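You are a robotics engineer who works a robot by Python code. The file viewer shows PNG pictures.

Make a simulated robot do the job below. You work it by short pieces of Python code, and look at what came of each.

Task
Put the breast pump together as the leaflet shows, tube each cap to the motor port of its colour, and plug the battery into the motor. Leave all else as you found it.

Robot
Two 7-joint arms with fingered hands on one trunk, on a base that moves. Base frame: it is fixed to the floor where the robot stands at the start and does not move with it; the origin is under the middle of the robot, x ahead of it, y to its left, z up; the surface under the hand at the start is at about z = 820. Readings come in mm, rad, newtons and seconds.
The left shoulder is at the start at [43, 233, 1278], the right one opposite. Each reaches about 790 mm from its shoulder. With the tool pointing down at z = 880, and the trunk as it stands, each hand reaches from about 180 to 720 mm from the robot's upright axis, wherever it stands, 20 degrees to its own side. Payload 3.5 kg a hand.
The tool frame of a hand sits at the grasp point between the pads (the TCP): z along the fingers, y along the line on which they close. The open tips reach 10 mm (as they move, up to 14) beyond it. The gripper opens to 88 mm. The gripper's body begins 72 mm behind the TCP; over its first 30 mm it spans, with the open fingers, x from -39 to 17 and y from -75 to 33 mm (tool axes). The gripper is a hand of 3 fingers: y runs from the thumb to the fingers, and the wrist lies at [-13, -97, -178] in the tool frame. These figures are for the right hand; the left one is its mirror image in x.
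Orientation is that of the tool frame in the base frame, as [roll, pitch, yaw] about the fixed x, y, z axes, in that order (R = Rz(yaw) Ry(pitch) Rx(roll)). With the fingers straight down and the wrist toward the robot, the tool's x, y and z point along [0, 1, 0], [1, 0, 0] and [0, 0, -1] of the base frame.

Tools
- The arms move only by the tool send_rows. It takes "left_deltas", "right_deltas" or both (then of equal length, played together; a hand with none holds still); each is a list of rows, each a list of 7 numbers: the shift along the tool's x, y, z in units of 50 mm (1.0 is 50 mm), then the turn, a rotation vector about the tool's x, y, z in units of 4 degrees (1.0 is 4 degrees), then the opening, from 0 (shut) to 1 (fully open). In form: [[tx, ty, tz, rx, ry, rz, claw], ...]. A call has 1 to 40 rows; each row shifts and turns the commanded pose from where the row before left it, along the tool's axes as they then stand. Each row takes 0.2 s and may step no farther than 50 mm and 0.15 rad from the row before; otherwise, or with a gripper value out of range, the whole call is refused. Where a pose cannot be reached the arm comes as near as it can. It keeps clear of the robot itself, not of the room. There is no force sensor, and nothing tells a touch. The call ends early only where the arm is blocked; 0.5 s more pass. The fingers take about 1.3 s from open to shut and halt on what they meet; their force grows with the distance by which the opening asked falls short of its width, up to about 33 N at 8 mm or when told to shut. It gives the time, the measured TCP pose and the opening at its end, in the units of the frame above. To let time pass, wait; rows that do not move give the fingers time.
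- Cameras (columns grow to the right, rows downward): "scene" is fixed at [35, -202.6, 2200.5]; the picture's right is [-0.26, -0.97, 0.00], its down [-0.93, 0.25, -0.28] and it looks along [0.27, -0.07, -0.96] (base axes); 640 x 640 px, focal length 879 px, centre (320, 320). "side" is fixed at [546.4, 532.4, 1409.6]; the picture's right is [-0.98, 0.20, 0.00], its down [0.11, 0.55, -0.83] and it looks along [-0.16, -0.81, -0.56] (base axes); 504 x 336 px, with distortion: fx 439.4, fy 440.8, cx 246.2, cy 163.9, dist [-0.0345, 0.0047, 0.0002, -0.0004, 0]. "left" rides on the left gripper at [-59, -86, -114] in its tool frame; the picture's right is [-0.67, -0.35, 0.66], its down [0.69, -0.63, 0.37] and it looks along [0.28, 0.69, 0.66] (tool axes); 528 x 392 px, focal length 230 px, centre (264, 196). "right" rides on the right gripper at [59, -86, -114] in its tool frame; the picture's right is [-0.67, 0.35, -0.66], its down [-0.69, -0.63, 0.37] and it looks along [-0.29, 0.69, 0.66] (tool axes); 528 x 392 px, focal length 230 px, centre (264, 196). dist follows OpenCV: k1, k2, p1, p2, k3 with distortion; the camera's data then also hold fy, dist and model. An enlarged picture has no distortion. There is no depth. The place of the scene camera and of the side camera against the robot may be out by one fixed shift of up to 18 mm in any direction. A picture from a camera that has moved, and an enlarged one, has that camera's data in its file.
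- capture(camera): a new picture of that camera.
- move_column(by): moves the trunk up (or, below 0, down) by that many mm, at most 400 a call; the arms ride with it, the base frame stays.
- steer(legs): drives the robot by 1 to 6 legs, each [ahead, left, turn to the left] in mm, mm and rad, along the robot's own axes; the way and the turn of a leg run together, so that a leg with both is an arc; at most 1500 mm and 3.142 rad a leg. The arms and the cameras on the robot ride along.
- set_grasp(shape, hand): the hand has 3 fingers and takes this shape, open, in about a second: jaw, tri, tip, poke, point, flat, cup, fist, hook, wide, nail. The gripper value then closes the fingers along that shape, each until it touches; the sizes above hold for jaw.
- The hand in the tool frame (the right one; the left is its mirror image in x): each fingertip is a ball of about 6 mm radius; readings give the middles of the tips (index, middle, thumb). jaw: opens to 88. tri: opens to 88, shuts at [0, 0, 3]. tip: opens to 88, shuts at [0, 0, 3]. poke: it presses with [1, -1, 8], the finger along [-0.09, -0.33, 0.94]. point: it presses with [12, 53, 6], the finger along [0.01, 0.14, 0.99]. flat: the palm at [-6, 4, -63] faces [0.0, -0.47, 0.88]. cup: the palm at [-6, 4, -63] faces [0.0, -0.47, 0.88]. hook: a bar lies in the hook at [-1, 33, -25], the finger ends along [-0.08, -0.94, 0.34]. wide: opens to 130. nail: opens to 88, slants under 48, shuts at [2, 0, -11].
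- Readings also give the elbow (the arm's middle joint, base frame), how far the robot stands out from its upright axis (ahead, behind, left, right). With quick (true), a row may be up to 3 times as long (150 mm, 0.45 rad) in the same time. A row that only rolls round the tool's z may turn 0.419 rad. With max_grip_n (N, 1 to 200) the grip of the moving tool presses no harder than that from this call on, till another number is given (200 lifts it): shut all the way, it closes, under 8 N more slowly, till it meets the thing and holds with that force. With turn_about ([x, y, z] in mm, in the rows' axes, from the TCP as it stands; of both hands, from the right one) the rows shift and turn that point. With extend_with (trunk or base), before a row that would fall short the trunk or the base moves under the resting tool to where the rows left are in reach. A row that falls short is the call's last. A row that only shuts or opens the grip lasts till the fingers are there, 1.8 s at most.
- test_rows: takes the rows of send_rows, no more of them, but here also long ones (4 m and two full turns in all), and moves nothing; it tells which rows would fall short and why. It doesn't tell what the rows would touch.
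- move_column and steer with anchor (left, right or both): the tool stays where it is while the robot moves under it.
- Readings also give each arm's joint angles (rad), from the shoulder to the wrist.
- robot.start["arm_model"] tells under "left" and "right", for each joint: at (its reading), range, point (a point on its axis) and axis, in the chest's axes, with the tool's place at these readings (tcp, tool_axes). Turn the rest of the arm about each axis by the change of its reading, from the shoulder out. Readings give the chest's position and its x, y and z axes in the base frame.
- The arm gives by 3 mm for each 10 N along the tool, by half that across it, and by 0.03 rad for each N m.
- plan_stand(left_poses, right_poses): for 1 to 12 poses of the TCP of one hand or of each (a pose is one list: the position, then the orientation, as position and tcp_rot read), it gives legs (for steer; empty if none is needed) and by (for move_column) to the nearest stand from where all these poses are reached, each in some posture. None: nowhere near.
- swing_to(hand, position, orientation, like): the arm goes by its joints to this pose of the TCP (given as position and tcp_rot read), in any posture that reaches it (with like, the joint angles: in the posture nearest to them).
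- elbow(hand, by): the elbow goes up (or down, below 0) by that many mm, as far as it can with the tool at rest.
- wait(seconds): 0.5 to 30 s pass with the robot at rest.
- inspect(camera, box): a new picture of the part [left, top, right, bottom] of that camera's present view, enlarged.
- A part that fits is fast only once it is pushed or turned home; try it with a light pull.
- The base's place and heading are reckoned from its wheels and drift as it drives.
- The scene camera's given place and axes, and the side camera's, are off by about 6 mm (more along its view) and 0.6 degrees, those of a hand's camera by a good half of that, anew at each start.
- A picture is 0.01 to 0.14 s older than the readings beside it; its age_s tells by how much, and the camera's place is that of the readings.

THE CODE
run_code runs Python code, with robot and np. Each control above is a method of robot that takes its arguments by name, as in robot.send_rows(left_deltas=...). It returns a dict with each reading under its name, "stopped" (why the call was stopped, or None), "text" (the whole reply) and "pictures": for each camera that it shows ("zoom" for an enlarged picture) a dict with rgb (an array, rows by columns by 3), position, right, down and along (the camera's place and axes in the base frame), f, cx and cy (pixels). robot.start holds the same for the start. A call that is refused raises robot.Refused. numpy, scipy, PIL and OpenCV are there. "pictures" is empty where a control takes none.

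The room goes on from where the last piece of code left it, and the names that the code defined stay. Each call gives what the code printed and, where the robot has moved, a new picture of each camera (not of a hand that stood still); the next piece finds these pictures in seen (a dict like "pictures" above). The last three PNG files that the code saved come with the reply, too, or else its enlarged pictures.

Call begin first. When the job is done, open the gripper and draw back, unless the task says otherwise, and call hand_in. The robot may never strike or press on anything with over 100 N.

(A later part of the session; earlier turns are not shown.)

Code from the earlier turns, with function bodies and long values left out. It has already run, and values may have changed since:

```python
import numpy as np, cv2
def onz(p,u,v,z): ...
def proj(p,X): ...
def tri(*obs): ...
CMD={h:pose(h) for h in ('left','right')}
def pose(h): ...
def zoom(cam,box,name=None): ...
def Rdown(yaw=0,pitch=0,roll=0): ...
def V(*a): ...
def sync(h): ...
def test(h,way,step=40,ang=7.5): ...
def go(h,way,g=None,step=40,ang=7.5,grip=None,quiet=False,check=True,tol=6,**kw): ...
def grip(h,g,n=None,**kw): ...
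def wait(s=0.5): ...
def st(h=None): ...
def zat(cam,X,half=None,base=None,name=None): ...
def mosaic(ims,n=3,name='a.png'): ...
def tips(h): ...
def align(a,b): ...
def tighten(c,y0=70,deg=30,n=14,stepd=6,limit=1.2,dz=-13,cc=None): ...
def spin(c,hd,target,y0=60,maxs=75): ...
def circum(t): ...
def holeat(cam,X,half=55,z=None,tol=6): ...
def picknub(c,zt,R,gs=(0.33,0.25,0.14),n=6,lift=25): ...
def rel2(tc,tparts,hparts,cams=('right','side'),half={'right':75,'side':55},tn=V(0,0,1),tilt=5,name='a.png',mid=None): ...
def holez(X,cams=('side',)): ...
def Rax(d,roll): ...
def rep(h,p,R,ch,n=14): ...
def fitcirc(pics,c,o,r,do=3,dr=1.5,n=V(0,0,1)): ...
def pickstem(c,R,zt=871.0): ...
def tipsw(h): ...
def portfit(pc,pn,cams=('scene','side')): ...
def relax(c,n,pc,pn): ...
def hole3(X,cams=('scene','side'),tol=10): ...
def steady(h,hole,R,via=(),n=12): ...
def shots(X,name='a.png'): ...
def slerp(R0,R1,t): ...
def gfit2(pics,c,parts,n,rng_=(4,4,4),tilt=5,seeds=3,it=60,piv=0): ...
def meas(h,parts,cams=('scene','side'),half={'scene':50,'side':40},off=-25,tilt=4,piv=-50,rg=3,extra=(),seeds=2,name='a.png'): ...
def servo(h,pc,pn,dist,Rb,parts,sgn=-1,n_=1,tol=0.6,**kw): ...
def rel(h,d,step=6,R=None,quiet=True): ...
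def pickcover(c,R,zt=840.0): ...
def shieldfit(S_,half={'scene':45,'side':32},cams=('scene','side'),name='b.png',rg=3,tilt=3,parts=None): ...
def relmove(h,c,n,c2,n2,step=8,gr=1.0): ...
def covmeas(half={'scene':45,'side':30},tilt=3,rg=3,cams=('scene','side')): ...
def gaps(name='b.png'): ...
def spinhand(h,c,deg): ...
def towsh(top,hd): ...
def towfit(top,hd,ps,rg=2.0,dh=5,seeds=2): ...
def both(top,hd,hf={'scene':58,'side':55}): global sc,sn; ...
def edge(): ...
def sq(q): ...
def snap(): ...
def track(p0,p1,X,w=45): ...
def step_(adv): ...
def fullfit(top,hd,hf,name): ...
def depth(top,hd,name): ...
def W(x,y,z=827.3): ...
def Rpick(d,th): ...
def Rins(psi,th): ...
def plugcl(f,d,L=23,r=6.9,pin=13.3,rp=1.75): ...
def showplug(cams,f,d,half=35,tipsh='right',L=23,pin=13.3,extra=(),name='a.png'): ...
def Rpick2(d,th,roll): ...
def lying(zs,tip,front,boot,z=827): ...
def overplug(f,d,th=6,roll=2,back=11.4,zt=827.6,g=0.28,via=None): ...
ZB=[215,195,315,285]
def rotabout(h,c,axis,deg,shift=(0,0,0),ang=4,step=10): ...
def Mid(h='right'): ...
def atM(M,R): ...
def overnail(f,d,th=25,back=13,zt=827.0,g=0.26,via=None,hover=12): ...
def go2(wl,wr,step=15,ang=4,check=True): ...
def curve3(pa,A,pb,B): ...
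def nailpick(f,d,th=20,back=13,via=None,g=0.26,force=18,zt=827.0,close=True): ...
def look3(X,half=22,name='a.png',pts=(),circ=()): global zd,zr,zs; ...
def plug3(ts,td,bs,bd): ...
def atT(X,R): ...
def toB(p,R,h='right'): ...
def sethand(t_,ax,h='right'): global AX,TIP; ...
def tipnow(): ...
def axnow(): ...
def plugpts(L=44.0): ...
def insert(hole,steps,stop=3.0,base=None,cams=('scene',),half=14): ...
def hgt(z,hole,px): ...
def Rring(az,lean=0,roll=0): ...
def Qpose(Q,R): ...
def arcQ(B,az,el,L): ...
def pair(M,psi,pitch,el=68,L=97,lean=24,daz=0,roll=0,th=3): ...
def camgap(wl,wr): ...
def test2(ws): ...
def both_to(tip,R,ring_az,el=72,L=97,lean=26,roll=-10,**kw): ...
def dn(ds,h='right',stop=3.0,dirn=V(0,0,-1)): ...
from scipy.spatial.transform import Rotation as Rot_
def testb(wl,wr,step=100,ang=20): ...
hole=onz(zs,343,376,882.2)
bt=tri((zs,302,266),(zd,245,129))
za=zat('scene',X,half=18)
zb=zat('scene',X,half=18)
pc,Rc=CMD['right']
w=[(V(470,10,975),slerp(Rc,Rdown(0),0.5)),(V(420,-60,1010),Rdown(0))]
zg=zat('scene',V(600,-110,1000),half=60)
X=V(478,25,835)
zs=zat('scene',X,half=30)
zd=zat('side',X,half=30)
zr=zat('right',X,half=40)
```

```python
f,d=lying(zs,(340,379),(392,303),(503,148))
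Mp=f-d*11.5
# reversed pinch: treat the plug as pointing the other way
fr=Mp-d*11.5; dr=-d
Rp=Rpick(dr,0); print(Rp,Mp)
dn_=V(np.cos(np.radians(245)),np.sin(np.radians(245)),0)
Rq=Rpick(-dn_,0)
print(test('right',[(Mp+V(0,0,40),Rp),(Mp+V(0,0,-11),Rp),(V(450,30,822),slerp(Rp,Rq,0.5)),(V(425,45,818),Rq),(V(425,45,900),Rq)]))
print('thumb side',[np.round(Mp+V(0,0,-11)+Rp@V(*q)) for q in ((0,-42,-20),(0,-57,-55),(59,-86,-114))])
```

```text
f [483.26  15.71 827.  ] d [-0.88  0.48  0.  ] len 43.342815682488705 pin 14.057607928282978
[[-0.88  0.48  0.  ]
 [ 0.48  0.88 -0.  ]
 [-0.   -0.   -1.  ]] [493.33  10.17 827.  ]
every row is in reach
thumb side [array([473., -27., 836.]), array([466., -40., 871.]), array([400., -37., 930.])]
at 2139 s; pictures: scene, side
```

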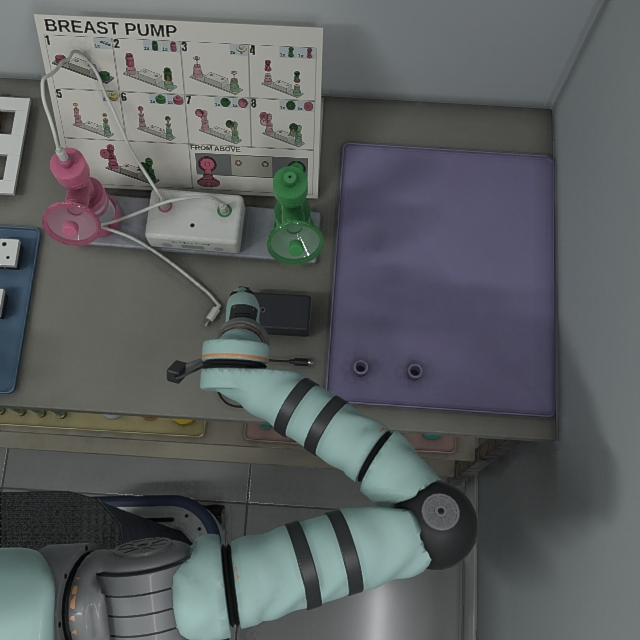

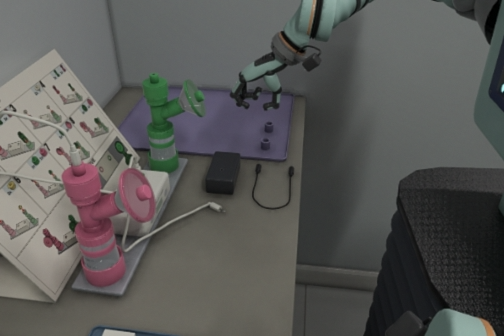

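```python
Mp=f-d*9.5
a_=np.arctan2(d[1],d[0])-np.radians(15)
dr=-V(np.cos(a_),np.sin(a_),0)
Rp=Rpick(dr,0); print(Rp)
print('thumb side',[np.round(Mp+V(0,0,-11)+Rp@V(*q)) for q in ((0,-42,-20),(-8,-51,-45),(0,-57,-55))])
go('right',[(Mp+V(-10,5,100),Rp)],step=30,ang=7,g=0.26,tol=12)
nailpick(Mp+dr*11.5,dr,th=0,back=11.5,via=[],force=12)
st(); print(tips('right'))
```

```text
[[-0.72  0.69  0.  ]
 [ 0.69  0.72 -0.  ]
 [-0.   -0.   -1.  ]]
thumb side [array([463., -19., 836.]), array([462., -31., 861.]), array([452., -30., 871.])]
right [483.36  15.09 929.3 ] err [ 1.78 -1.04  2.3 ] rot [-0.09 -0.23 -0.27] w 22.6 elb [ 219. -256. 1157.]
fine right [493.77  10.31 826.3 ] err [ 0.05 -0.16 -1.7 ] rot [-0.09 -0.39 -0.33] elb [ 213. -228. 1106.]
meas [494.93   9.13 816.7 ] lag 0.4 side [ 1.16 -1.18  0.  ] rot [0.12 0.29 0.52] w 22.6 tipz [-11.2 -38.5 -10.4]
meas [494.89   9.54 816.2 ] lag 1.4 side [ 1.12 -0.77  0.  ] rot [0.12 0.29 0.52] w 22.5 tipz [-11.2 -38.5 -10.4]
meas [494.89   9.54 815.9 ] lag 2.3 side [ 1.12 -0.77  0.  ] rot [0.12 0.12 0.52] w 22.6 tipz [-11.2 -38.5 -10.4]
tips [array([504.2,  22.7, 827.2]), array([497.9,   2. , 854.4]), array([481.3,  -1.4, 828.2])] M err [ 1.1 -0.7 -0.1]
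right [494.54   9.63 815.7 ] err [ 0.77 -0.68  1.1 ] rot [0.12 0.29 0.52] w 10.1 elb [ 216. -223. 1101.]
8.4 [  3.1   8.9 -10.9  -7.9  -3.3 -48.4   1.4 -13.  -12.8]
right [493.11   9.76 824.5 ] err [-0.65 -0.55  0.9 ] rot [0.12 0.29 0.52] w 7.5 elb [ 215. -228. 1107.]
12 6.7 [  3.4   7.9 -10.3  -7.1  -2.  -49.    2.  -12.1 -12.8]
right [493.11   9.76 824.5 ] err [-0.65 -0.55  0.9 ] rot [0.12 0.29 0.52] w 6.7 elb [ 215. -228. 1107.]
12 6.7 [  3.4   7.9 -10.3  -7.1  -2.  -49.    2.  -12.1 -12.8]
left [331.65 559.45 998.2 ] x [-0.17  0.98  0.  ] y [0.98 0.17 0.01] z [ 0.01  0.   -1.  ] w 62.2 J [ 1.6   1.67 -2.12  2.51  0.7  -1.09  2.05] el [ 100.  745. 1345.]
right [493.11   9.76 824.5 ] x [-0.72  0.69 -0.  ] y [0.69 0.72 0.  ] z [ 0.  0. -1.] w 6.7 J [ 0.5   0.97 -0.87  1.6   1.3  -0.72  0.04] el [ 215. -228. 1107.]
[[  3.4   7.9 -10.3]
 [ -7.1  -2.  -49. ]
 [  2.  -12.1 -12.8]]
at 2153 s; pictures: scene, right, side, b.png
```

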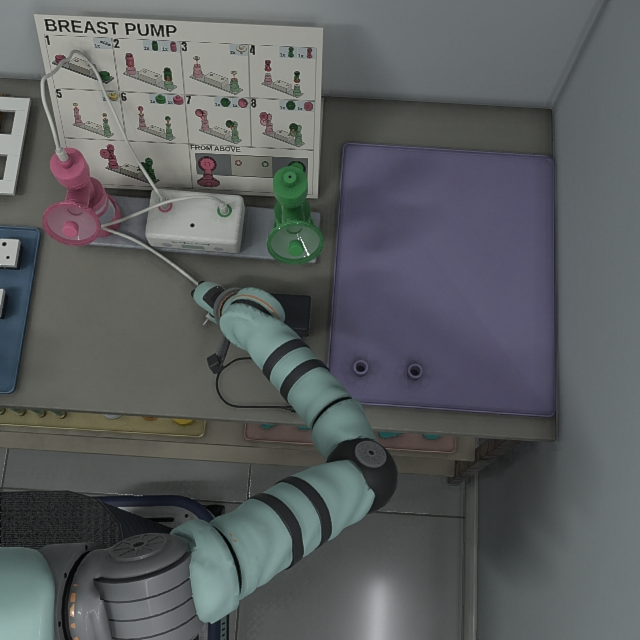

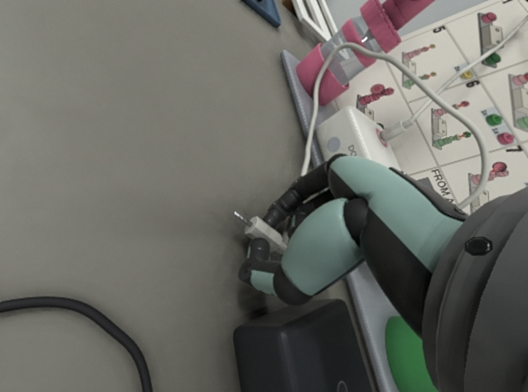

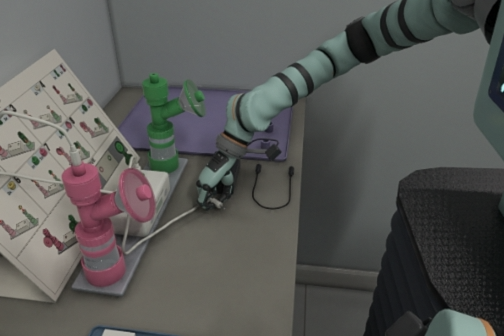

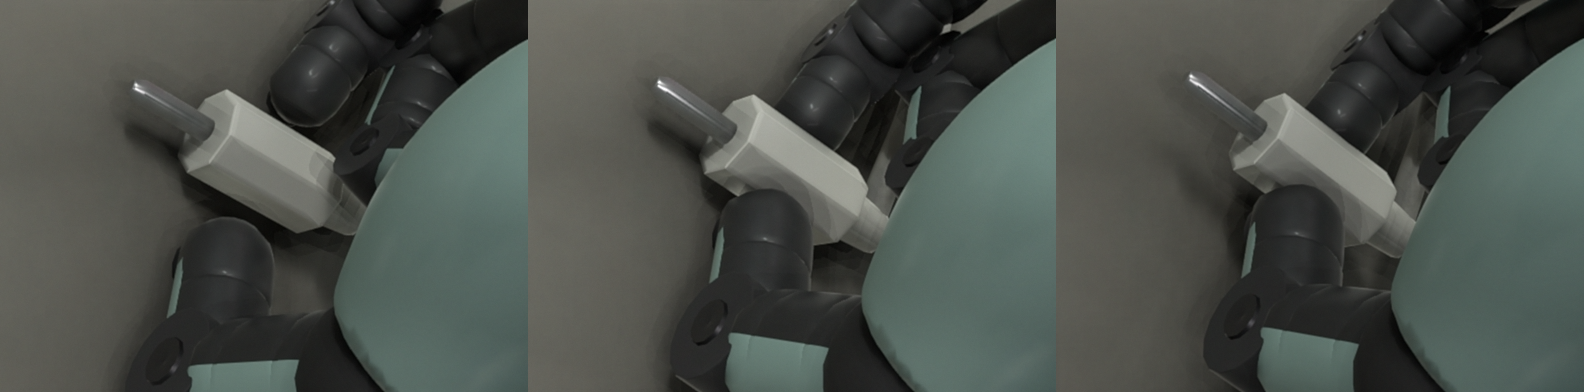

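```python
T_=tips('right'); tm=(T_[0]+T_[2])/2
sync('right')
p0,Ra=CMD['right']; M0=p0+Ra@tm
def Ryaw(a): return Rot_.from_rotvec(V(0,0,np.radians(a))).as_matrix()
way=[atM(V(465,22,836),Ryaw(15)@Ra),atM(V(445,32,836),Ryaw(55)@Ra),atM(V(428,42,835),Ryaw(105)@Ra)]
print(test('right',way))
go('right',way,step=10,ang=6,tol=12)
wait(1.5)
go('right',[atM(V(428,42,828.5),Ryaw(105)@Ra)],step=4,tol=12)
wait(1.0)
grip('right',0.3)
pc,Rc=CMD['right']
go('right',[(pc+V(0,0,45),Rc)],step=15,tol=12)
go('right',[(V(420,-20,960),Ryaw(50)@Ra),(V(420,-110,1010),Rdown(0))],step=30,ang=8,tol=12)
wait(1.5); st()
zs=zat('scene',V(440,35,827),half=45)
```

```text
every row is in reach
right [430.15  44.65 824.9 ] err [ 2.71 -0.75  1.44] rot [ 0.11  0.07 -0.02] w 6.7 elb [ 297. -144. 1104.]
right [428.99  45.83 817.4 ] err [1.55 0.43 0.44] rot [ 0.22 -0.19 -0.2 ] w 6.7 elb [ 296. -138. 1101.]
right [429.11  45.77 817.6 ] err [1.68 0.37 0.64] rot [ 0.19 -0.25 -0.2 ] w 28.1 elb [ 296. -138. 1101.]
right [429.19  43.78 862.1 ] err [ 1.75 -1.62  0.14] rot [-0.02 -0.39 -0.2 ] w 28.0 elb [ 300. -160. 1132.]
right [ 420.31 -109.18 1009.2 ] err [ 0.31  0.82 -0.8 ] rot [-0.   -0.09 -0.43] w 28.0 elb [ 133. -308. 1300.]
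left [331.47 558.75 999.  ] x [-0.17  0.98  0.  ] y [0.98 0.17 0.01] z [ 0.01  0.   -1.  ] w 62.2 J [ 1.59  1.67 -2.13  2.5   0.7  -1.08  2.05] el [ 104.  744. 1349.]
right [ 420.11 -108.93 1008.9 ] x [ 0.  1. -0.] y [ 1. -0. -0.] z [-0. -0. -1.] w 28.0 J [ 0.37  1.73 -0.69  2.32  1.04 -1.01  1.52] el [ 133. -308. 1300.]
at 2169 s; pictures: scene, right, side, 4709_zoom.png
```

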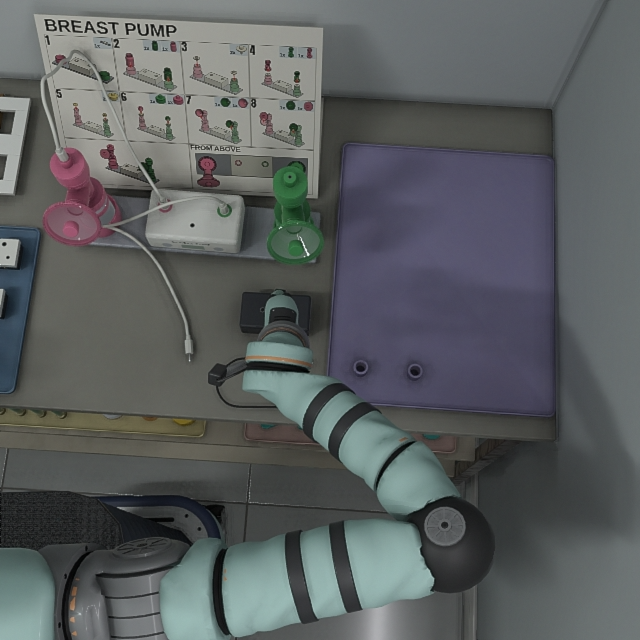

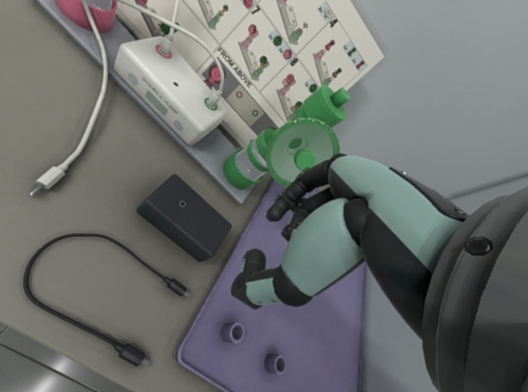

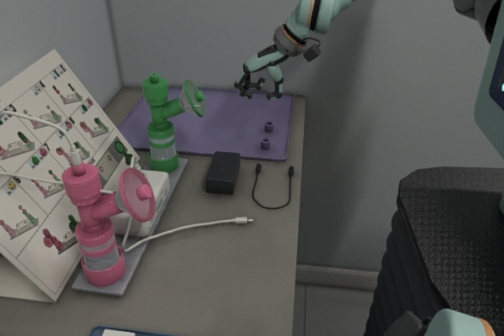

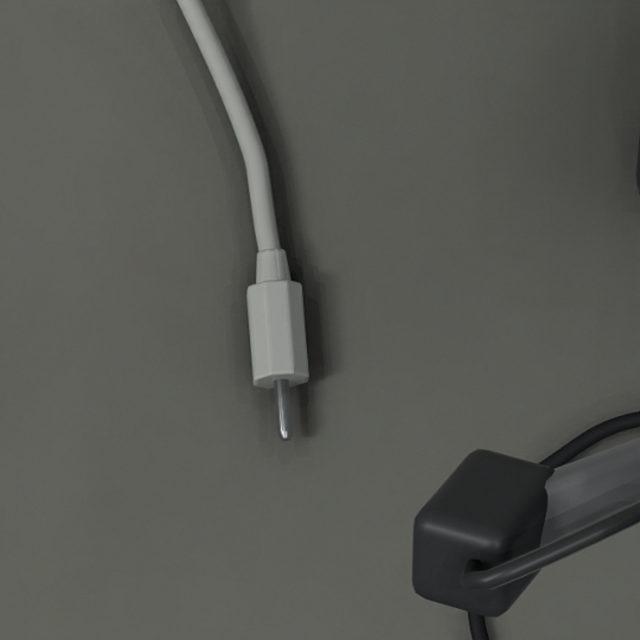

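```python
f,d=lying(zs,(285,440),(280,378),(271,251))
for th in (5,15,25):
    Rp=Rpick(d,th)
    print(th,test('right',[(f-d*13+V(0,0,130),slerp(Rdown(0),Rp,0.7)),(f-d*13+V(0,0,40),Rp),(f-d*13+V(0,0,-12),Rp)]))
gH=V(634.9,-109.1,1053.9)
for psi in (10,25,40,55):
    for th in (0,15):
        R_=Rins(psi,th)
        print(psi,th,test('right',[(V(480,-60,1120),R_),(gH+V(0,0,50)-R_@tm,R_),(gH+V(0,0,8)-R_@tm,R_)])[:200])
```

```text
f [425.36  42.44 827.  ] d [-0.98 -0.18  0.  ] len 44.0801361105261 pin 14.38493032637404
5 every row is in reach
15 every row is in reach
25 every row is in reach
10 0 every row is in reach
10 15 every row is in reach
25 0 every row is in reach
25 15 every row is in reach
40 0 every row is in reach
40 15 every row is in reach
55 0 every row is in reach
55 15 every row is in reach
at 2169 s; pictures: scene, side
```

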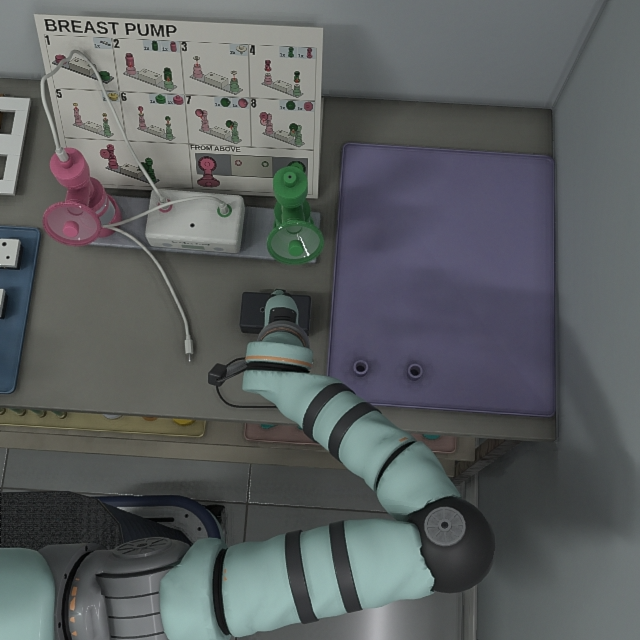

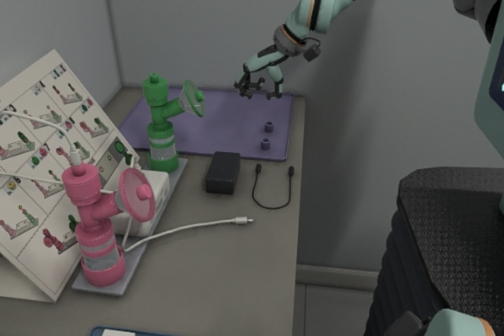

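```python
Rp=Rpick(d,10)
go('right',[(V(420,-30,980),slerp(Rdown(0),Rp,0.5)),(f-d*13+V(0,0,70),Rp)],step=30,ang=7,g=0.26,tol=12)
zr=zat('right',f,half=35); zd=zat('side',f,half=30)
for z in (zd,zr): print([np.round(proj(z,x),0) for x in (f+d*13.3,f,f-d*23,f-d*30.6)])
st()
```

```text
Traceback (most recent call last):
  File "code378", line 2, in <module>
    go('right',[(V(420,-30,980),slerp(Rdown(0),Rp,0.5)),(f-d*13+V(0,0,70),Rp)],step=30,ang=7,g=0.26,tol=12)
    ~~^^^^^^^^^^^^^^^^^^^^^^^^^^^^^^^^^^^^^^^^^^^^^^^^^^^^^^^^^^^^^^^^^^^^^^^^^^^^^^^^^^^^^^^^^^^^^^^^^^^^^
Halt: right hand would fall short: row 11, 12 (row 11: the arm would meet the robot's body; short by 3.0 mm and 0.017 rad; another posture of the arm reaches the last pose; with extend_with the robot looks for a place from which the rows are in reach)
at 2169 s; pictures: scene, side
```

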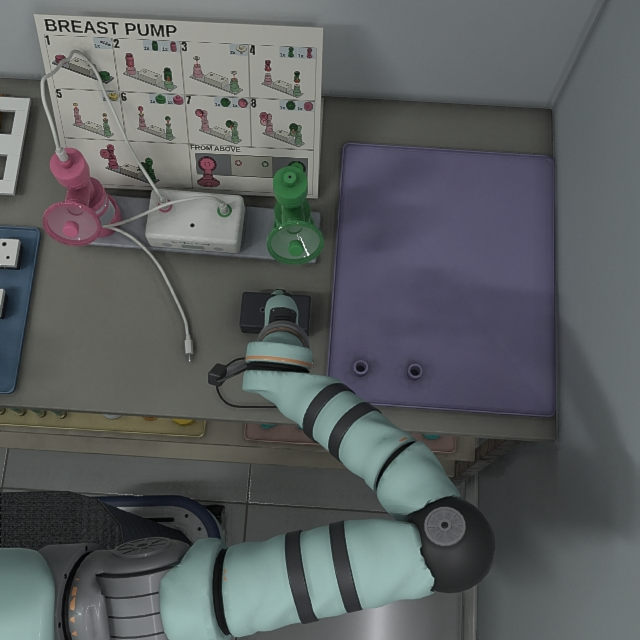

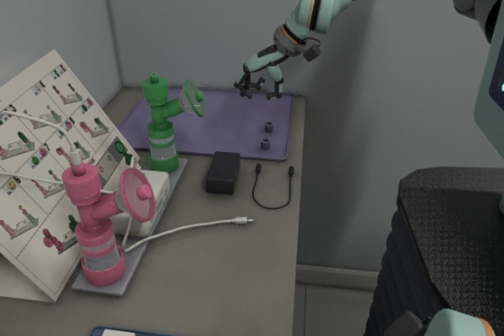

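```python
def fullpath(th,yo,mid):
    dd=Ryaw(yo)@d
    Rp=Rpick(dd,th); M=f-d*13
    Rb=Rins(35,th)
    return [(mid[0],slerp(Rdown(0),Rp,mid[1])),(M+V(0,0,60),Rp),(M+V(0,0,-12),Rp),(M+V(0,-10,25),slerp(Rp,Rb,0.2)),(V(440,-20,900),slerp(Rp,Rb,0.6)),(V(460,-80,970),Rb)]
for th in (10,20):
    for yo in (0,10):
        for mid in ((V(435,45,960),0.7),(V(440,40,940),0.3)):
            print(th,yo,mid[1],test('right',fullpath(th,yo,mid),step=30,ang=8)[:170])
```

```text
10 0 0.7 right hand would fall short: row 16, 17, 18, 19, 20, 21, 22, 23, 24, 25, 26, 27, 28 (row 16: joint 3, 7 at its end (1 is at the shoulder); short by 14.0 mm and 0.105 rad;
10 0 0.3 right hand would fall short: row 14 (row 14: the arm would meet the robot's body; short by 4.0 mm and 0.07 rad; another posture of the arm reaches the last pose; with ext
10 10 0.7 every row is in reach
10 10 0.3 every row is in reach
20 0 0.7 right hand would fall short: row 18, 19, 20, 21, 22, 23, 24, 25, 26, 27, 28 (row 18: joint 3, 7 at its end (1 is at the shoulder); short by 12.0 mm and 0.105 rad; another
20 0 0.3 right hand would fall short: row 20, 21, 22, 23, 24, 25, 26, 27, 28, 29, 30 (row 20: joint 3, 7 at its end (1 is at the shoulder); short by 11.0 mm and 0.105 rad; another
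20 10 0.7 right hand would fall short: row 15, 16, 17, 18, 19, 20, 21, 22, 23, 24, 25, 26 (row 15: joint 3, 7 at its end (1 is at the shoulder); short by 3.0 mm and 0.035 rad; anot
20 10 0.3 right hand would fall short: row 18, 19, 20, 21, 22, 23, 24, 25, 26, 27, 28, 29 (row 18: joint 3, 7 at its end (1 is at the shoulder); short by 3.0 mm and 0.035 rad; anot
at 2169 s; pictures: scene, side
```

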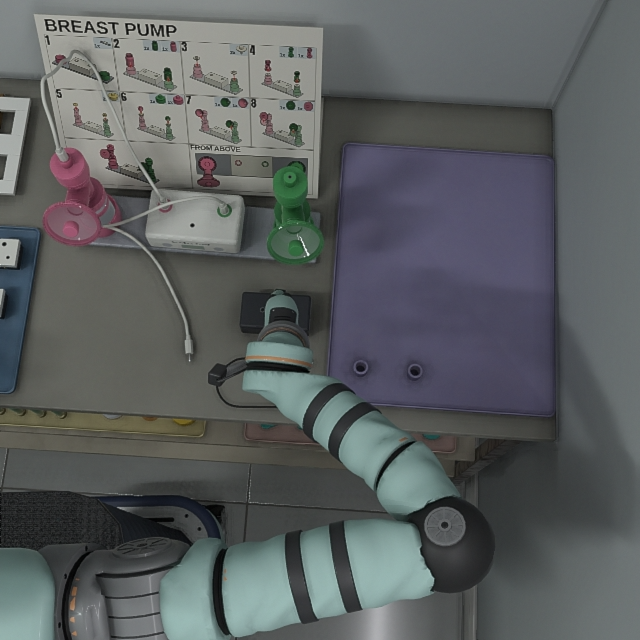

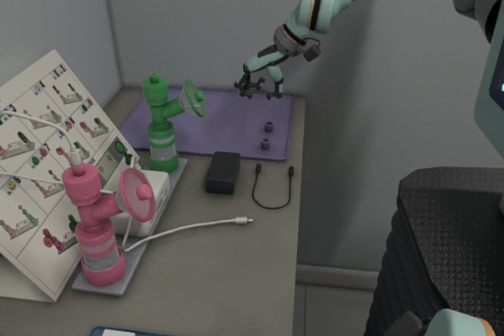

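```python
dd=Ryaw(12)@d
Rp=Rpick(dd,10); M=f-d*13
go('right',[(V(440,40,940),slerp(Rdown(0),Rp,0.3)),(M+V(0,0,60),Rp)],step=30,ang=7,g=0.26,tol=12)
zr=zat('right',f,half=35); zd=zat('side',f,half=30)
for z in (zd,zr): print([np.round(proj(z,x),0) for x in (f+d*13.3,f,f-d*23,f-d*30.6)])
st()
```

```text
right [440.19  44.19 887.1 ] err [ 2.04 -0.58  0.1 ] rot [0.18 0.1  0.2 ] w 24.0 elb [171.  23. 978.]
[array([292., 165.]), array([255., 166.]), array([189., 167.]), array([168., 168.])]
[array([309., 266.]), array([265., 197.]), array([186.,  74.]), array([159.,  31.])]
left [331.73 560.12 998.5 ] x [-0.17  0.98 -0.  ] y [0.98 0.17 0.01] z [ 0.01 -0.   -1.  ] w 62.2 J [ 1.59  1.67 -2.12  2.5   0.7  -1.09  2.05] el [  98.  745. 1346.]
right [440.19  44.19 887.1 ] x [ 0.91  0.38 -0.17] y [ 0.38 -0.92 -0.  ] z [-0.16 -0.06 -0.98] w 24.0 J [ 0.34 -0.05 -0.24  1.69  0.58 -2.85  2.52] el [171.  23. 978.]
at 2173 s; pictures: scene, right, side, 4737_zoom.png, 4739_zoom.png
```

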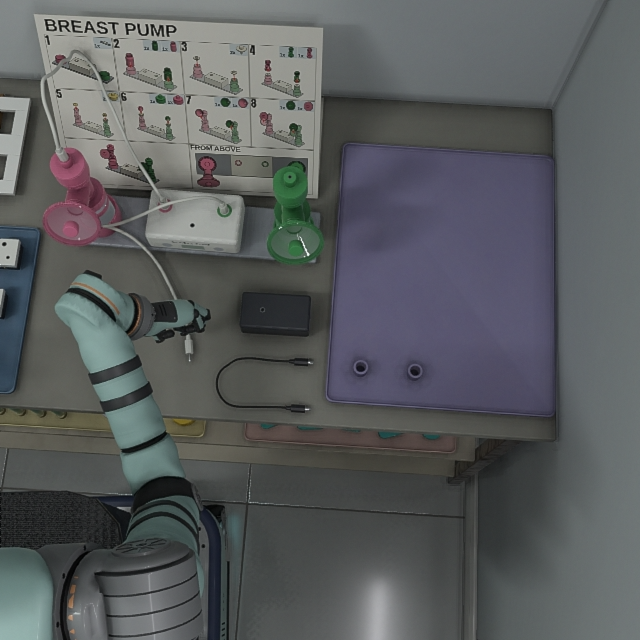

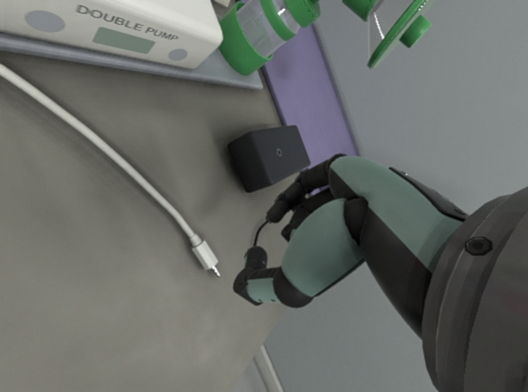

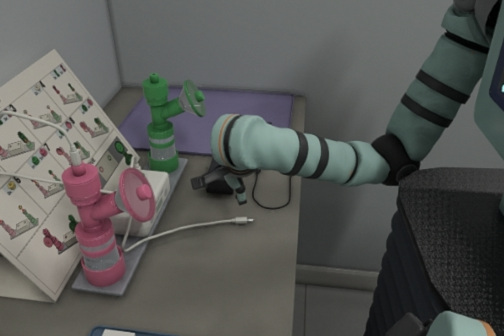

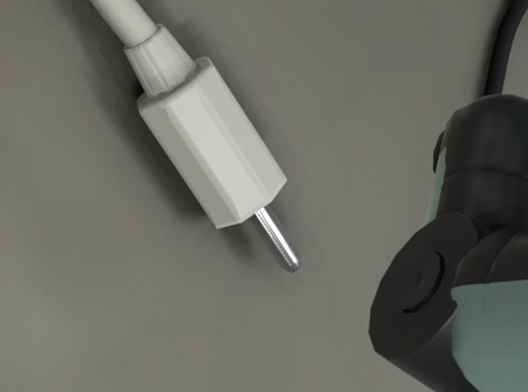

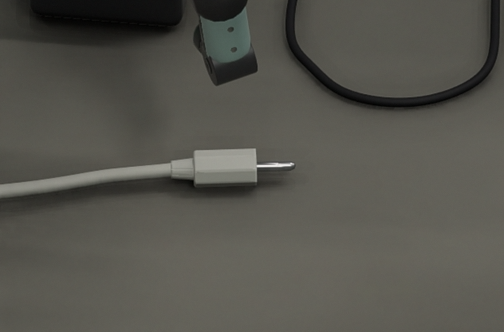

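```python
nailpick(M+dd*13,dd,th=10,back=13,via=[],force=12)
T_=tips('right'); tm=(T_[0]+T_[2])/2
sync('right')
p0,Ra=CMD['right']; M0=p0+Ra@tm
Ra2=Ryaw(35)@Ra
M2=V(M0[0]-2,M0[1]-10,829)
go('right',[atM(M2+V(0,0,5),Ra2),atM(M2,Ra2)],step=5,ang=4,tol=12)
z1=zoom('right',ZB)
grip('right',0.3)
pc,Rc=CMD['right']
go('right',[(pc+V(0,0,30),Rc)],step=15,tol=12)
wait(1.0); st()
zd=zat('side',M2,half=30); zr=zat('right',M2,half=35)
```

```text
fine right [435.74  40.59 826.8 ] err [ 0.79 -1.78 -1.71] rot [-0.04  0.32  0.05] elb [169.  -3. 977.]
meas [436.1   41.36 818.2 ] lag 1.4 side [0.36 0.77 0.  ] rot [-0.01 -0.13  0.07] w 24.0 tipz [-11.6 -39.2 -11.9]
meas [436.7   39.98 816.2 ] lag 0.9 side [ 0.96 -0.61  0.  ] rot [-0.05 -0.02  0.24] w 24.0 tipz [-11.6 -39.2 -11.9]
meas [435.58  40.74 815.4 ] lag 1.3 side [-0.16  0.15  0.  ] rot [ 0.04 -0.11  0.  ] w 24.0 tipz [-11.6 -39.2 -11.9]
meas [435.68  40.46 815.4 ] lag 2.5 side [-0.06 -0.13  0.  ] rot [-0.12 -0.17 -0.02] w 24.3 tipz [-11.6 -39.2 -11.9]
tips [array([446. ,  26.7, 824.8]), array([434.6,  42.9, 855.8]), array([431.8,  58. , 827.4])] M err [ 1.  -1.9 -0.6]
right [435.55  40.21 815.3 ] err [-0.18 -0.38  1.2 ] rot [-0.07 -0.15  0.19] w 10.4 elb [172. -12. 976.]
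9.4 [  4.    9.5 -11.4  -6.5  -2.  -47.7   3.  -13.1 -12.1]
right [435.45  40.49 824.8 ] err [-0.28 -0.1   1.7 ] rot [-0.07 -0.15  0.19] w 8.3 elb [164.  -7. 974.]
12 8.3 [  3.4   9.2 -10.4  -6.6  -2.  -48.8   3.2 -12.1 -11.8]
right [435.45  40.49 824.8 ] err [-0.28 -0.1   1.7 ] rot [-0.07 -0.15  0.19] w 8.3 elb [164.  -7. 974.]
12 8.3 [  3.4   9.2 -10.4  -6.6  -2.  -48.8   3.2 -12.1 -11.8]
right [438.02  29.41 817.3 ] err [ 1.88  0.75 -1.36] rot [0.11 0.28 0.24] w 8.3 elb [ 180. -126. 1002.]
right [437.96  29.28 817.3 ] err [ 1.82  0.63 -1.36] rot [0.17 0.17 0.14] w 26.7 elb [ 180. -126. 1002.]
right [433.66  29.44 848.9 ] err [-2.49  0.79  0.24] rot [0.2  0.22 0.24] w 26.4 elb [ 179. -121.  997.]
left [331.56 559.42 999.9 ] x [-0.18  0.98  0.  ] y [0.98 0.18 0.  ] z [ 0.  0. -1.] w 62.2 J [ 1.59  1.67 -2.12  2.5   0.7  -1.09  2.04] el [ 100.  746. 1348.]
right [433.78  29.38 848.7 ] x [ 0.52  0.83 -0.18] y [ 0.85 -0.53 -0.  ] z [-0.1  -0.15 -0.98] w 26.4 J [ 0.31  0.46 -0.66  1.87  0.68 -2.26  2.08] el [ 179. -121.  997.]
at 2190 s; pictures: scene, right, side, b.png
```

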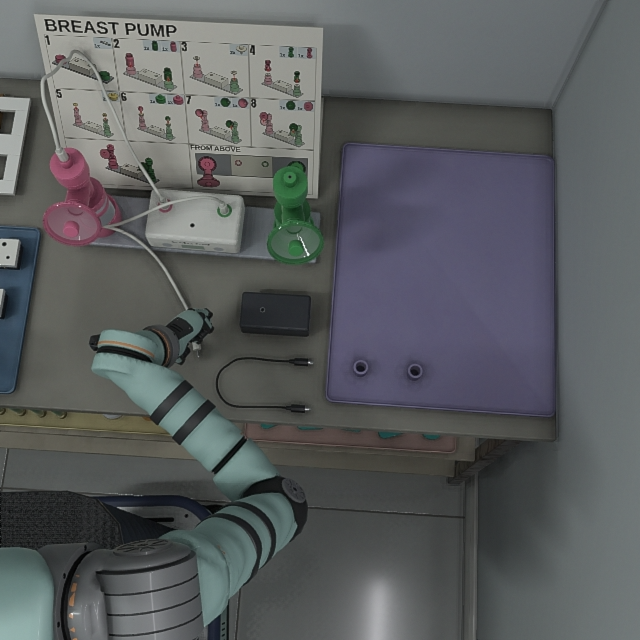

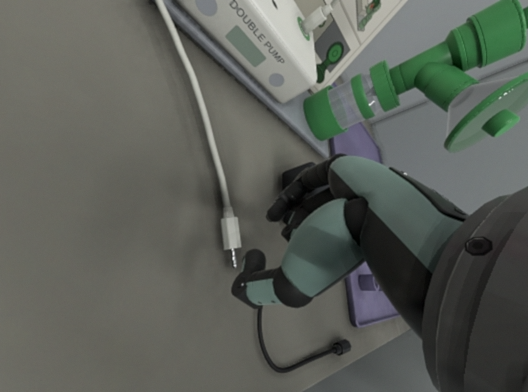

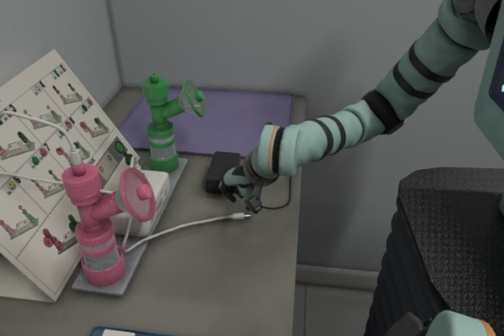

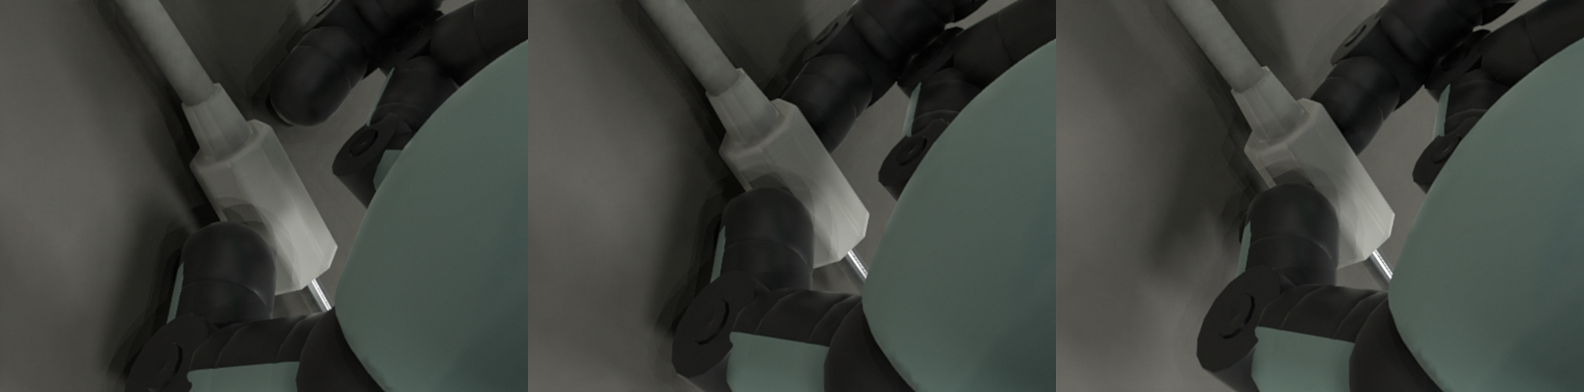

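```python
from PIL import Image
mosaic([zd['rgb'],zr['rgb']],n=2)
zs=zat('scene',V(430,32,827),half=30)
Image.fromarray(zs['rgb']).save('b.png')
```

```text
at 2190 s; pictures: a.png, b.png
```

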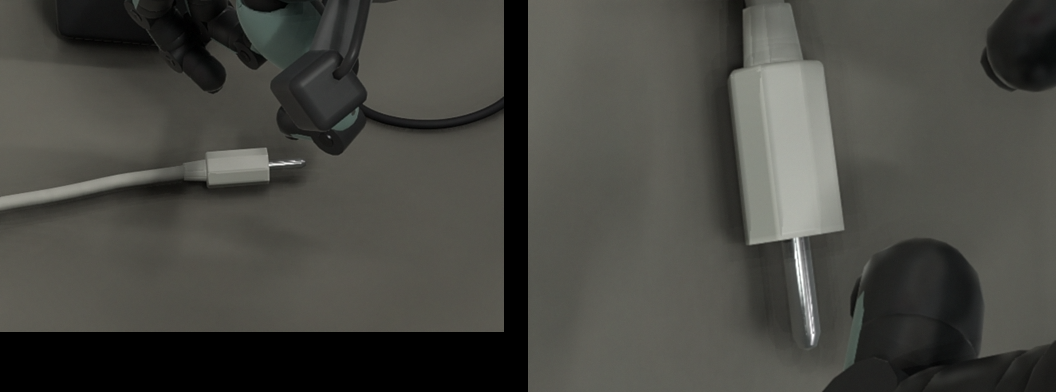

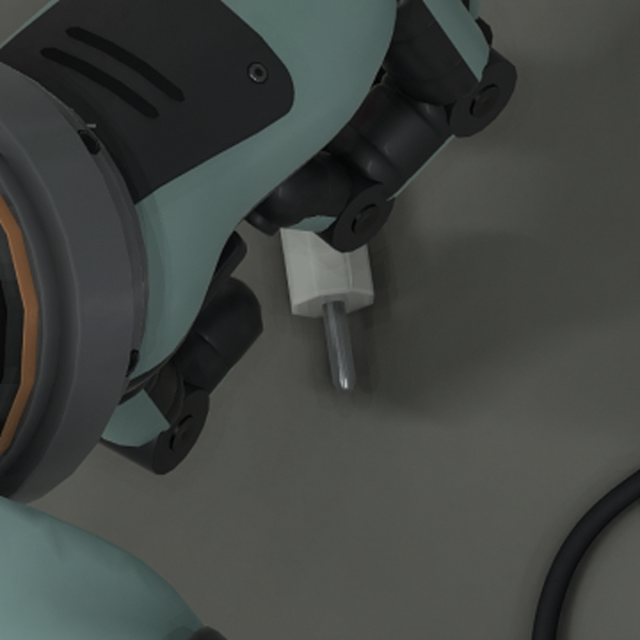

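```python
f=onz(zs,333,303,827); tp=onz(zs,345,393,827); b_=onz(zd,184,171,827)
print(f,tp,b_)
d=(tp-b_); d/=np.linalg.norm(d); print(d,np.degrees(np.arctan2(d[1],d[0]))%360)
a_=np.radians(203); dd=V(np.cos(a_),np.sin(a_),0)
M=f-d*13
nailpick(M+dd*13,dd,th=10,back=13,via=[],force=17)
T_=tips('right'); tm=(T_[0]+T_[2])/2
st()
```

```text
[432.33  30.71 827.  ] [418.66  27.45 827.  ] [461.25  38.54 827.  ]
[-0.97 -0.25  0.  ] 194.60068765759368
fine right [441.14  33.17 827.2 ] err [-0.59  1.62 -1.31] rot [ 0.23 -0.31  0.03] elb [170. -18. 977.]
meas [443.36  32.9  817.7 ] lag 0.5 side [ 2.22 -0.27  0.  ] rot [-0.04  0.11  0.  ] w 23.9 tipz [-10.9 -40.  -11.5]
meas [443.46  32.62 815.7 ] lag 0.0 side [ 2.32 -0.55  0.  ] rot [0. 0. 0.] w 23.9 tipz [-10.9 -40.  -11.5]
meas [442.32  32.53 816.  ] lag 1.5 side [ 1.18 -0.64  0.  ] rot [0. 0. 0.] w 24.1 tipz [-10.9 -40.  -11.5]
meas [442.28  32.94 815.9 ] lag 2.6 side [ 1.14 -0.23  0.  ] rot [-0.11 -0.05  0.02] w 24.3 tipz [-10.9 -40.  -11.5]
tips [array([452.8,  17.8, 826.1]), array([440.8,  35.4, 857.1]), array([437.3,  50.3, 827.8])] M err [ 0.6  1.3 -0. ]
right [442.03  32.75 816.3 ] err [ 0.89 -0.42  1.7 ] rot [0. 0. 0.] w 8.4 elb [176. -25. 977.]
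7.9 [  2.2   8.9  -9.5  -7.4  -3.3 -47.    1.8 -12.8 -12.3]
right [442.7   32.67 825.1 ] err [ 1.56 -0.51  1.5 ] rot [0. 0. 0.] w 7.6 elb [176. -19. 980.]
12 7.1 [  3.3   7.6 -11.   -6.3  -1.9 -49.    2.  -12.6 -12. ]
right [442.7   32.67 825.1 ] err [ 1.56 -0.51  1.5 ] rot [0. 0. 0.] w 7.0 elb [176. -19. 980.]
17 6.6 [  3.8   8.2 -11.3  -6.3  -1.9 -49.    2.  -12.6 -12. ]
left [331.55 559.74 999.8 ] x [-0.18  0.98  0.  ] y [0.98 0.18 0.  ] z [ 0.  0. -1.] w 62.2 J [ 1.59  1.67 -2.12  2.51  0.7  -1.09  2.04] el [  98.  747. 1348.]
right [442.7   32.67 825.1 ] x [ 0.91  0.39 -0.17] y [ 0.39 -0.92 -0.  ] z [-0.15 -0.06 -0.99] w 6.6 J [ 0.33  0.1  -0.37  1.55  0.56 -2.54  2.49] el [176. -19. 980.]
at 2201 s; pictures: scene, right, side, b.png
```

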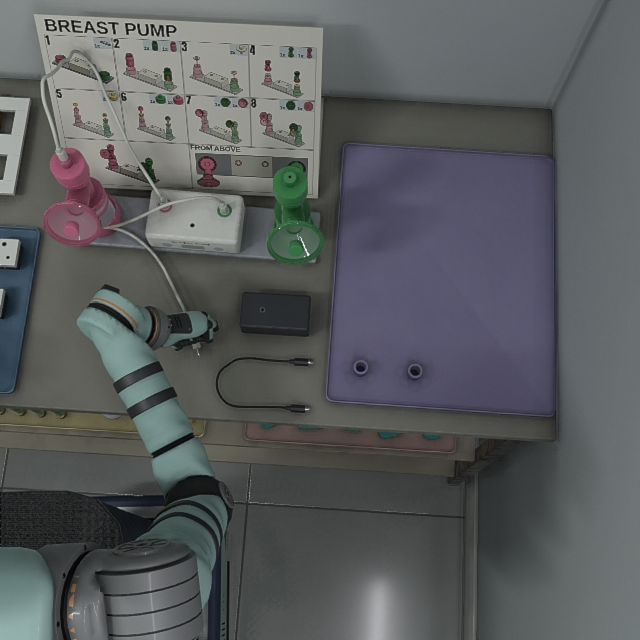

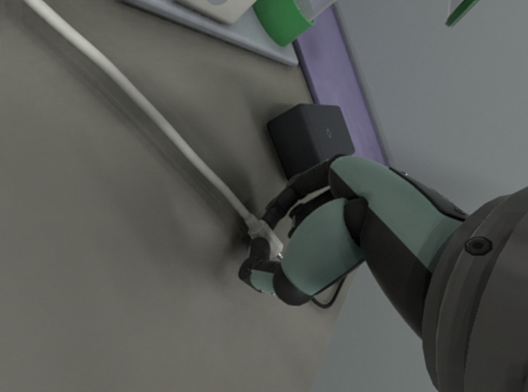

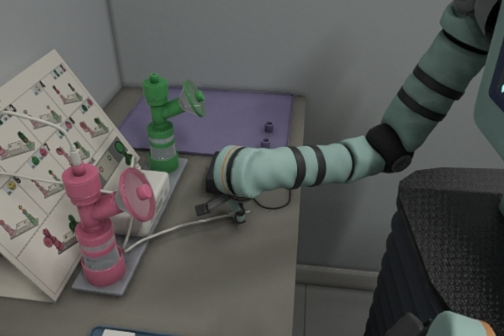

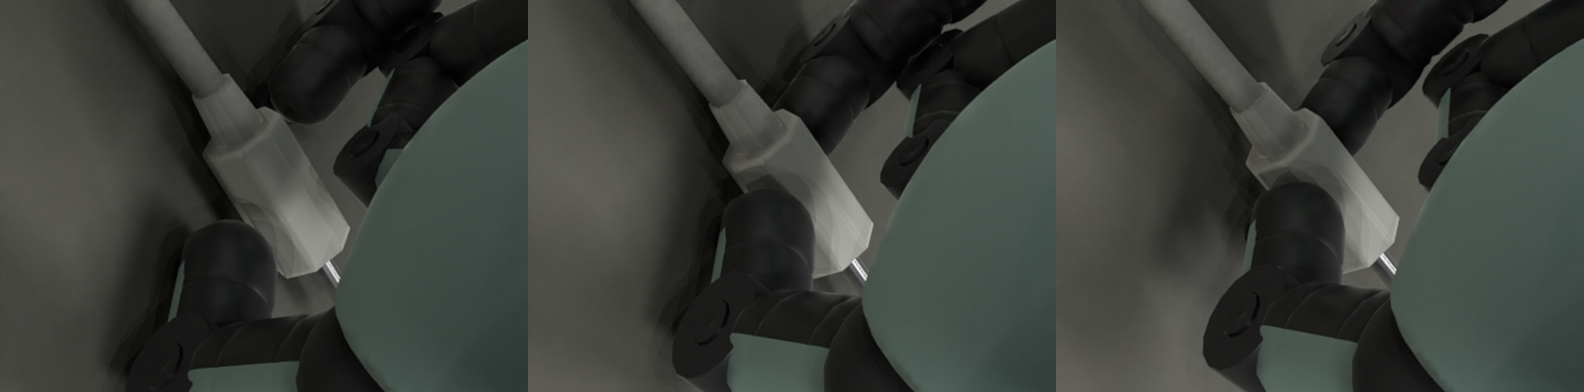

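```python
sync('right')
p0,Ra=CMD['right']; M0=p0+Ra@tm
Rb=Rins(32,8)
Ms=[V(442,28,855),V(440,10,885),V(440,-30,925),V(445,-70,960),V(450,-85,1000)]
way=[atM(M_,slerp(Ra,Rb,s)) for M_,s in zip(Ms,(0.12,0.35,0.6,0.85,1.0))]
print(test('right',way,step=12,ang=4)[:200])
go('right',way,step=10,ang=3.5,tol=12)
z1=zoom('right',ZB)
st(); print(tips('right'))
X=Ms[-1]+V(0,0,-5)
zs=zat('scene',X,half=24); zd=zat('side',X,half=30)
```

```text
every row is in reach
right [460.39 -83.43 993.1 ] err [-0.22 -2.46 -2.41] rot [0.11 0.14 0.3 ] w 6.0 elb [ -22. -151. 1001.]
left [330.31 558.44 997.8 ] x [-0.18  0.98  0.  ] y [0.98 0.18 0.01] z [ 0.01  0.   -1.  ] w 62.2 J [ 1.59  1.67 -2.12  2.5   0.7  -1.09  2.04] el [ 100.  746. 1348.]
right [460.39 -83.43 993.1 ] x [0.12 0.07 0.99] y [ 0.53 -0.85 -0.  ] z [ 0.84  0.53 -0.14] w 6.0 J [-0.35  0.45 -0.02  2.13 -0.41 -0.47  2.56] el [ -22. -151. 1001.]
[[  4.1   6.9 -10.1]
 [ -6.3  -1.9 -49. ]
 [  3.1 -11.3 -12.8]]
at 2207 s; pictures: scene, right, side, 4801_zoom.png, 4803_zoom.png, 4805_zoom.png
```

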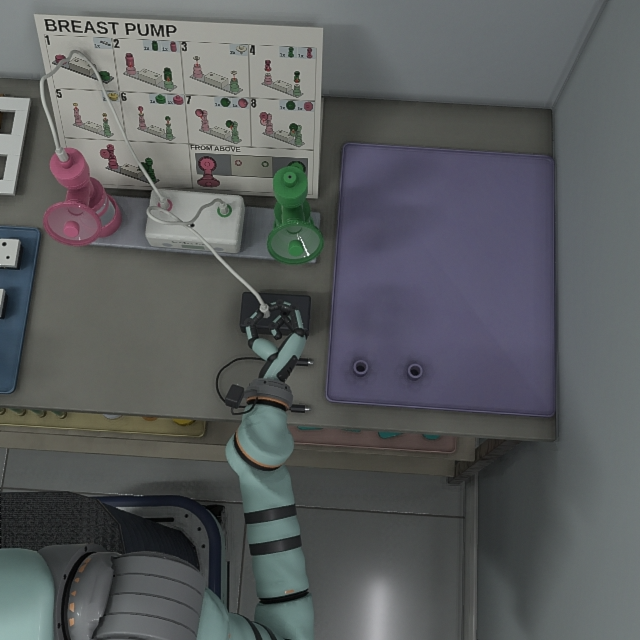

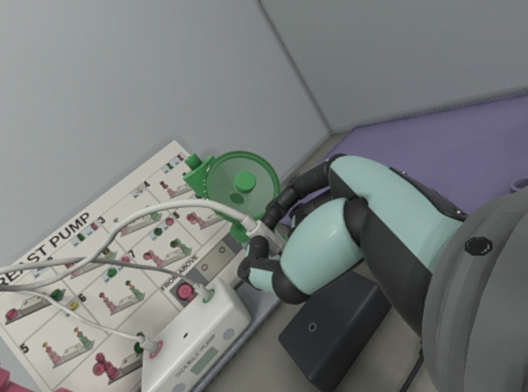

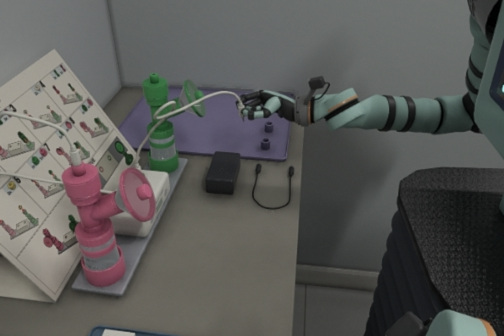

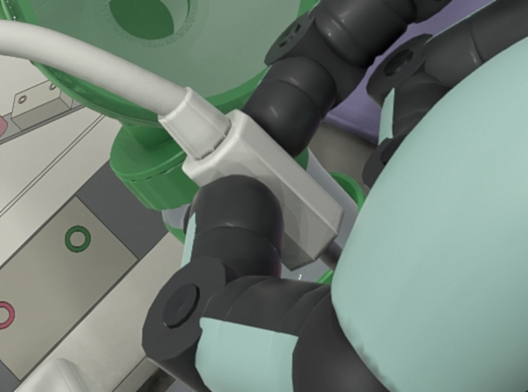

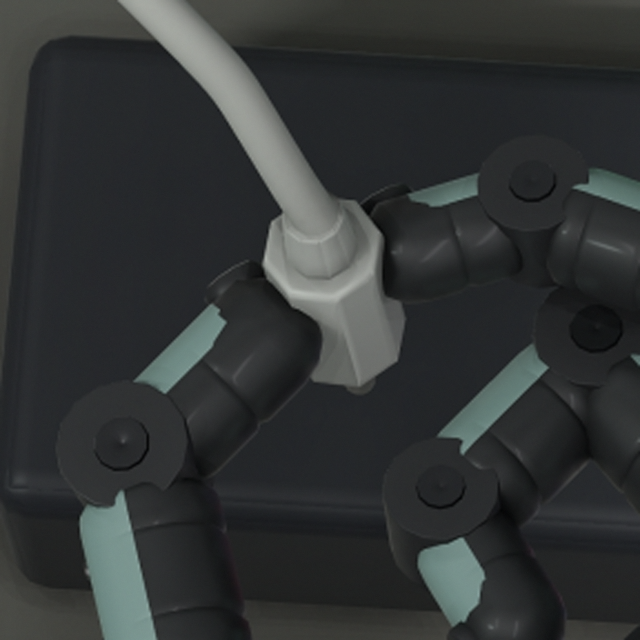

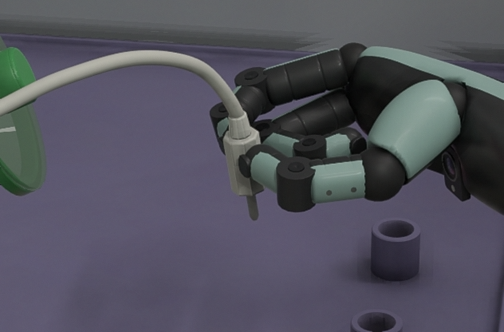

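```python
t_,ax=plug3((360,380),(254,215),(313,222),(237,118))
sethand(t_+ax*1.75,ax)
pr,Rr=pose('right'); sync('right')
Rn=align(ax,V(0,0,-1))@Rr
Rn=Ryaw(8)@Rn
print(Rn)
w=[atT(V(460,-90,1075),Rn),atT(V(560,-105,1085),Rn),atT(gH+V(0,0,18),Rn)]
pe=atT(gH+V(0,0,-13),Rn)
print(test('right',w+[pe],step=15,ang=4)[:200])
print([np.round(pe[0]+Rn@V(*q)) for q in ((-14,0,-35),(-24,35,-60),(-24,20,-100),(-15,-40,-65),(-49,-65,-140),(-53,-97,-178))])
go('right',w,step=12,ang=3,tol=12)
z1=zoom('right',ZB)
st(); print(tips('right'))
X=gH+V(0,0,25)
zs=zat('scene',X,half=22); zd=zat('side',X,half=28)
```

```text
tip [449.89 -87.88 973.76] [0.06 0.06] boot [ 455.22  -84.79 1013.87] [0.25 0.25] len 40.6
axis [-0.13 -0.08 -0.99] tilt 8.7 tool [-1.   -0.   -0.01] theta -0.7 tip tool [-20.74  -1.79  -8.43]
[[-0.01  0.65  0.76]
 [-0.01 -0.76  0.65]
 [ 1.    0.    0.01]]
every row is in reach
[array([ 615., -125., 1052.]), array([ 619., -168., 1041.]), array([ 579., -183., 1041.]), array([ 567., -114., 1050.]), array([ 494., -144., 1015.]), array([ 444., -144., 1011.])]
right [ 642.66 -102.78 1098.7 ] err [0.8  0.1  1.63] rot [-0.04  0.18  0.03] w 6.6 elb [ 162. -204. 1043.]
left [330.41 558.16 998.  ] x [-0.18  0.98  0.  ] y [0.98 0.18 0.01] z [ 0.01  0.   -1.  ] w 62.2 J [ 1.59  1.67 -2.12  2.51  0.7  -1.09  2.04] el [  99.  744. 1347.]
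right [ 642.66 -102.78 1098.7 ] x [-0.01 -0.    1.  ] y [ 0.65 -0.76  0.  ] z [0.76 0.65 0.01] w 6.6 J [ 0.24  0.74 -0.08  1.67 -0.01 -0.35  2.5 ] el [ 162. -204. 1043.]
[[  3.4   8.3 -10.2]
 [ -6.3  -1.9 -49. ]
 [  2.1 -12.2 -12.5]]
at 2213 s; pictures: scene, right, side, 4810_zoom.png, 4812_zoom.png, 4814_zoom.png
```

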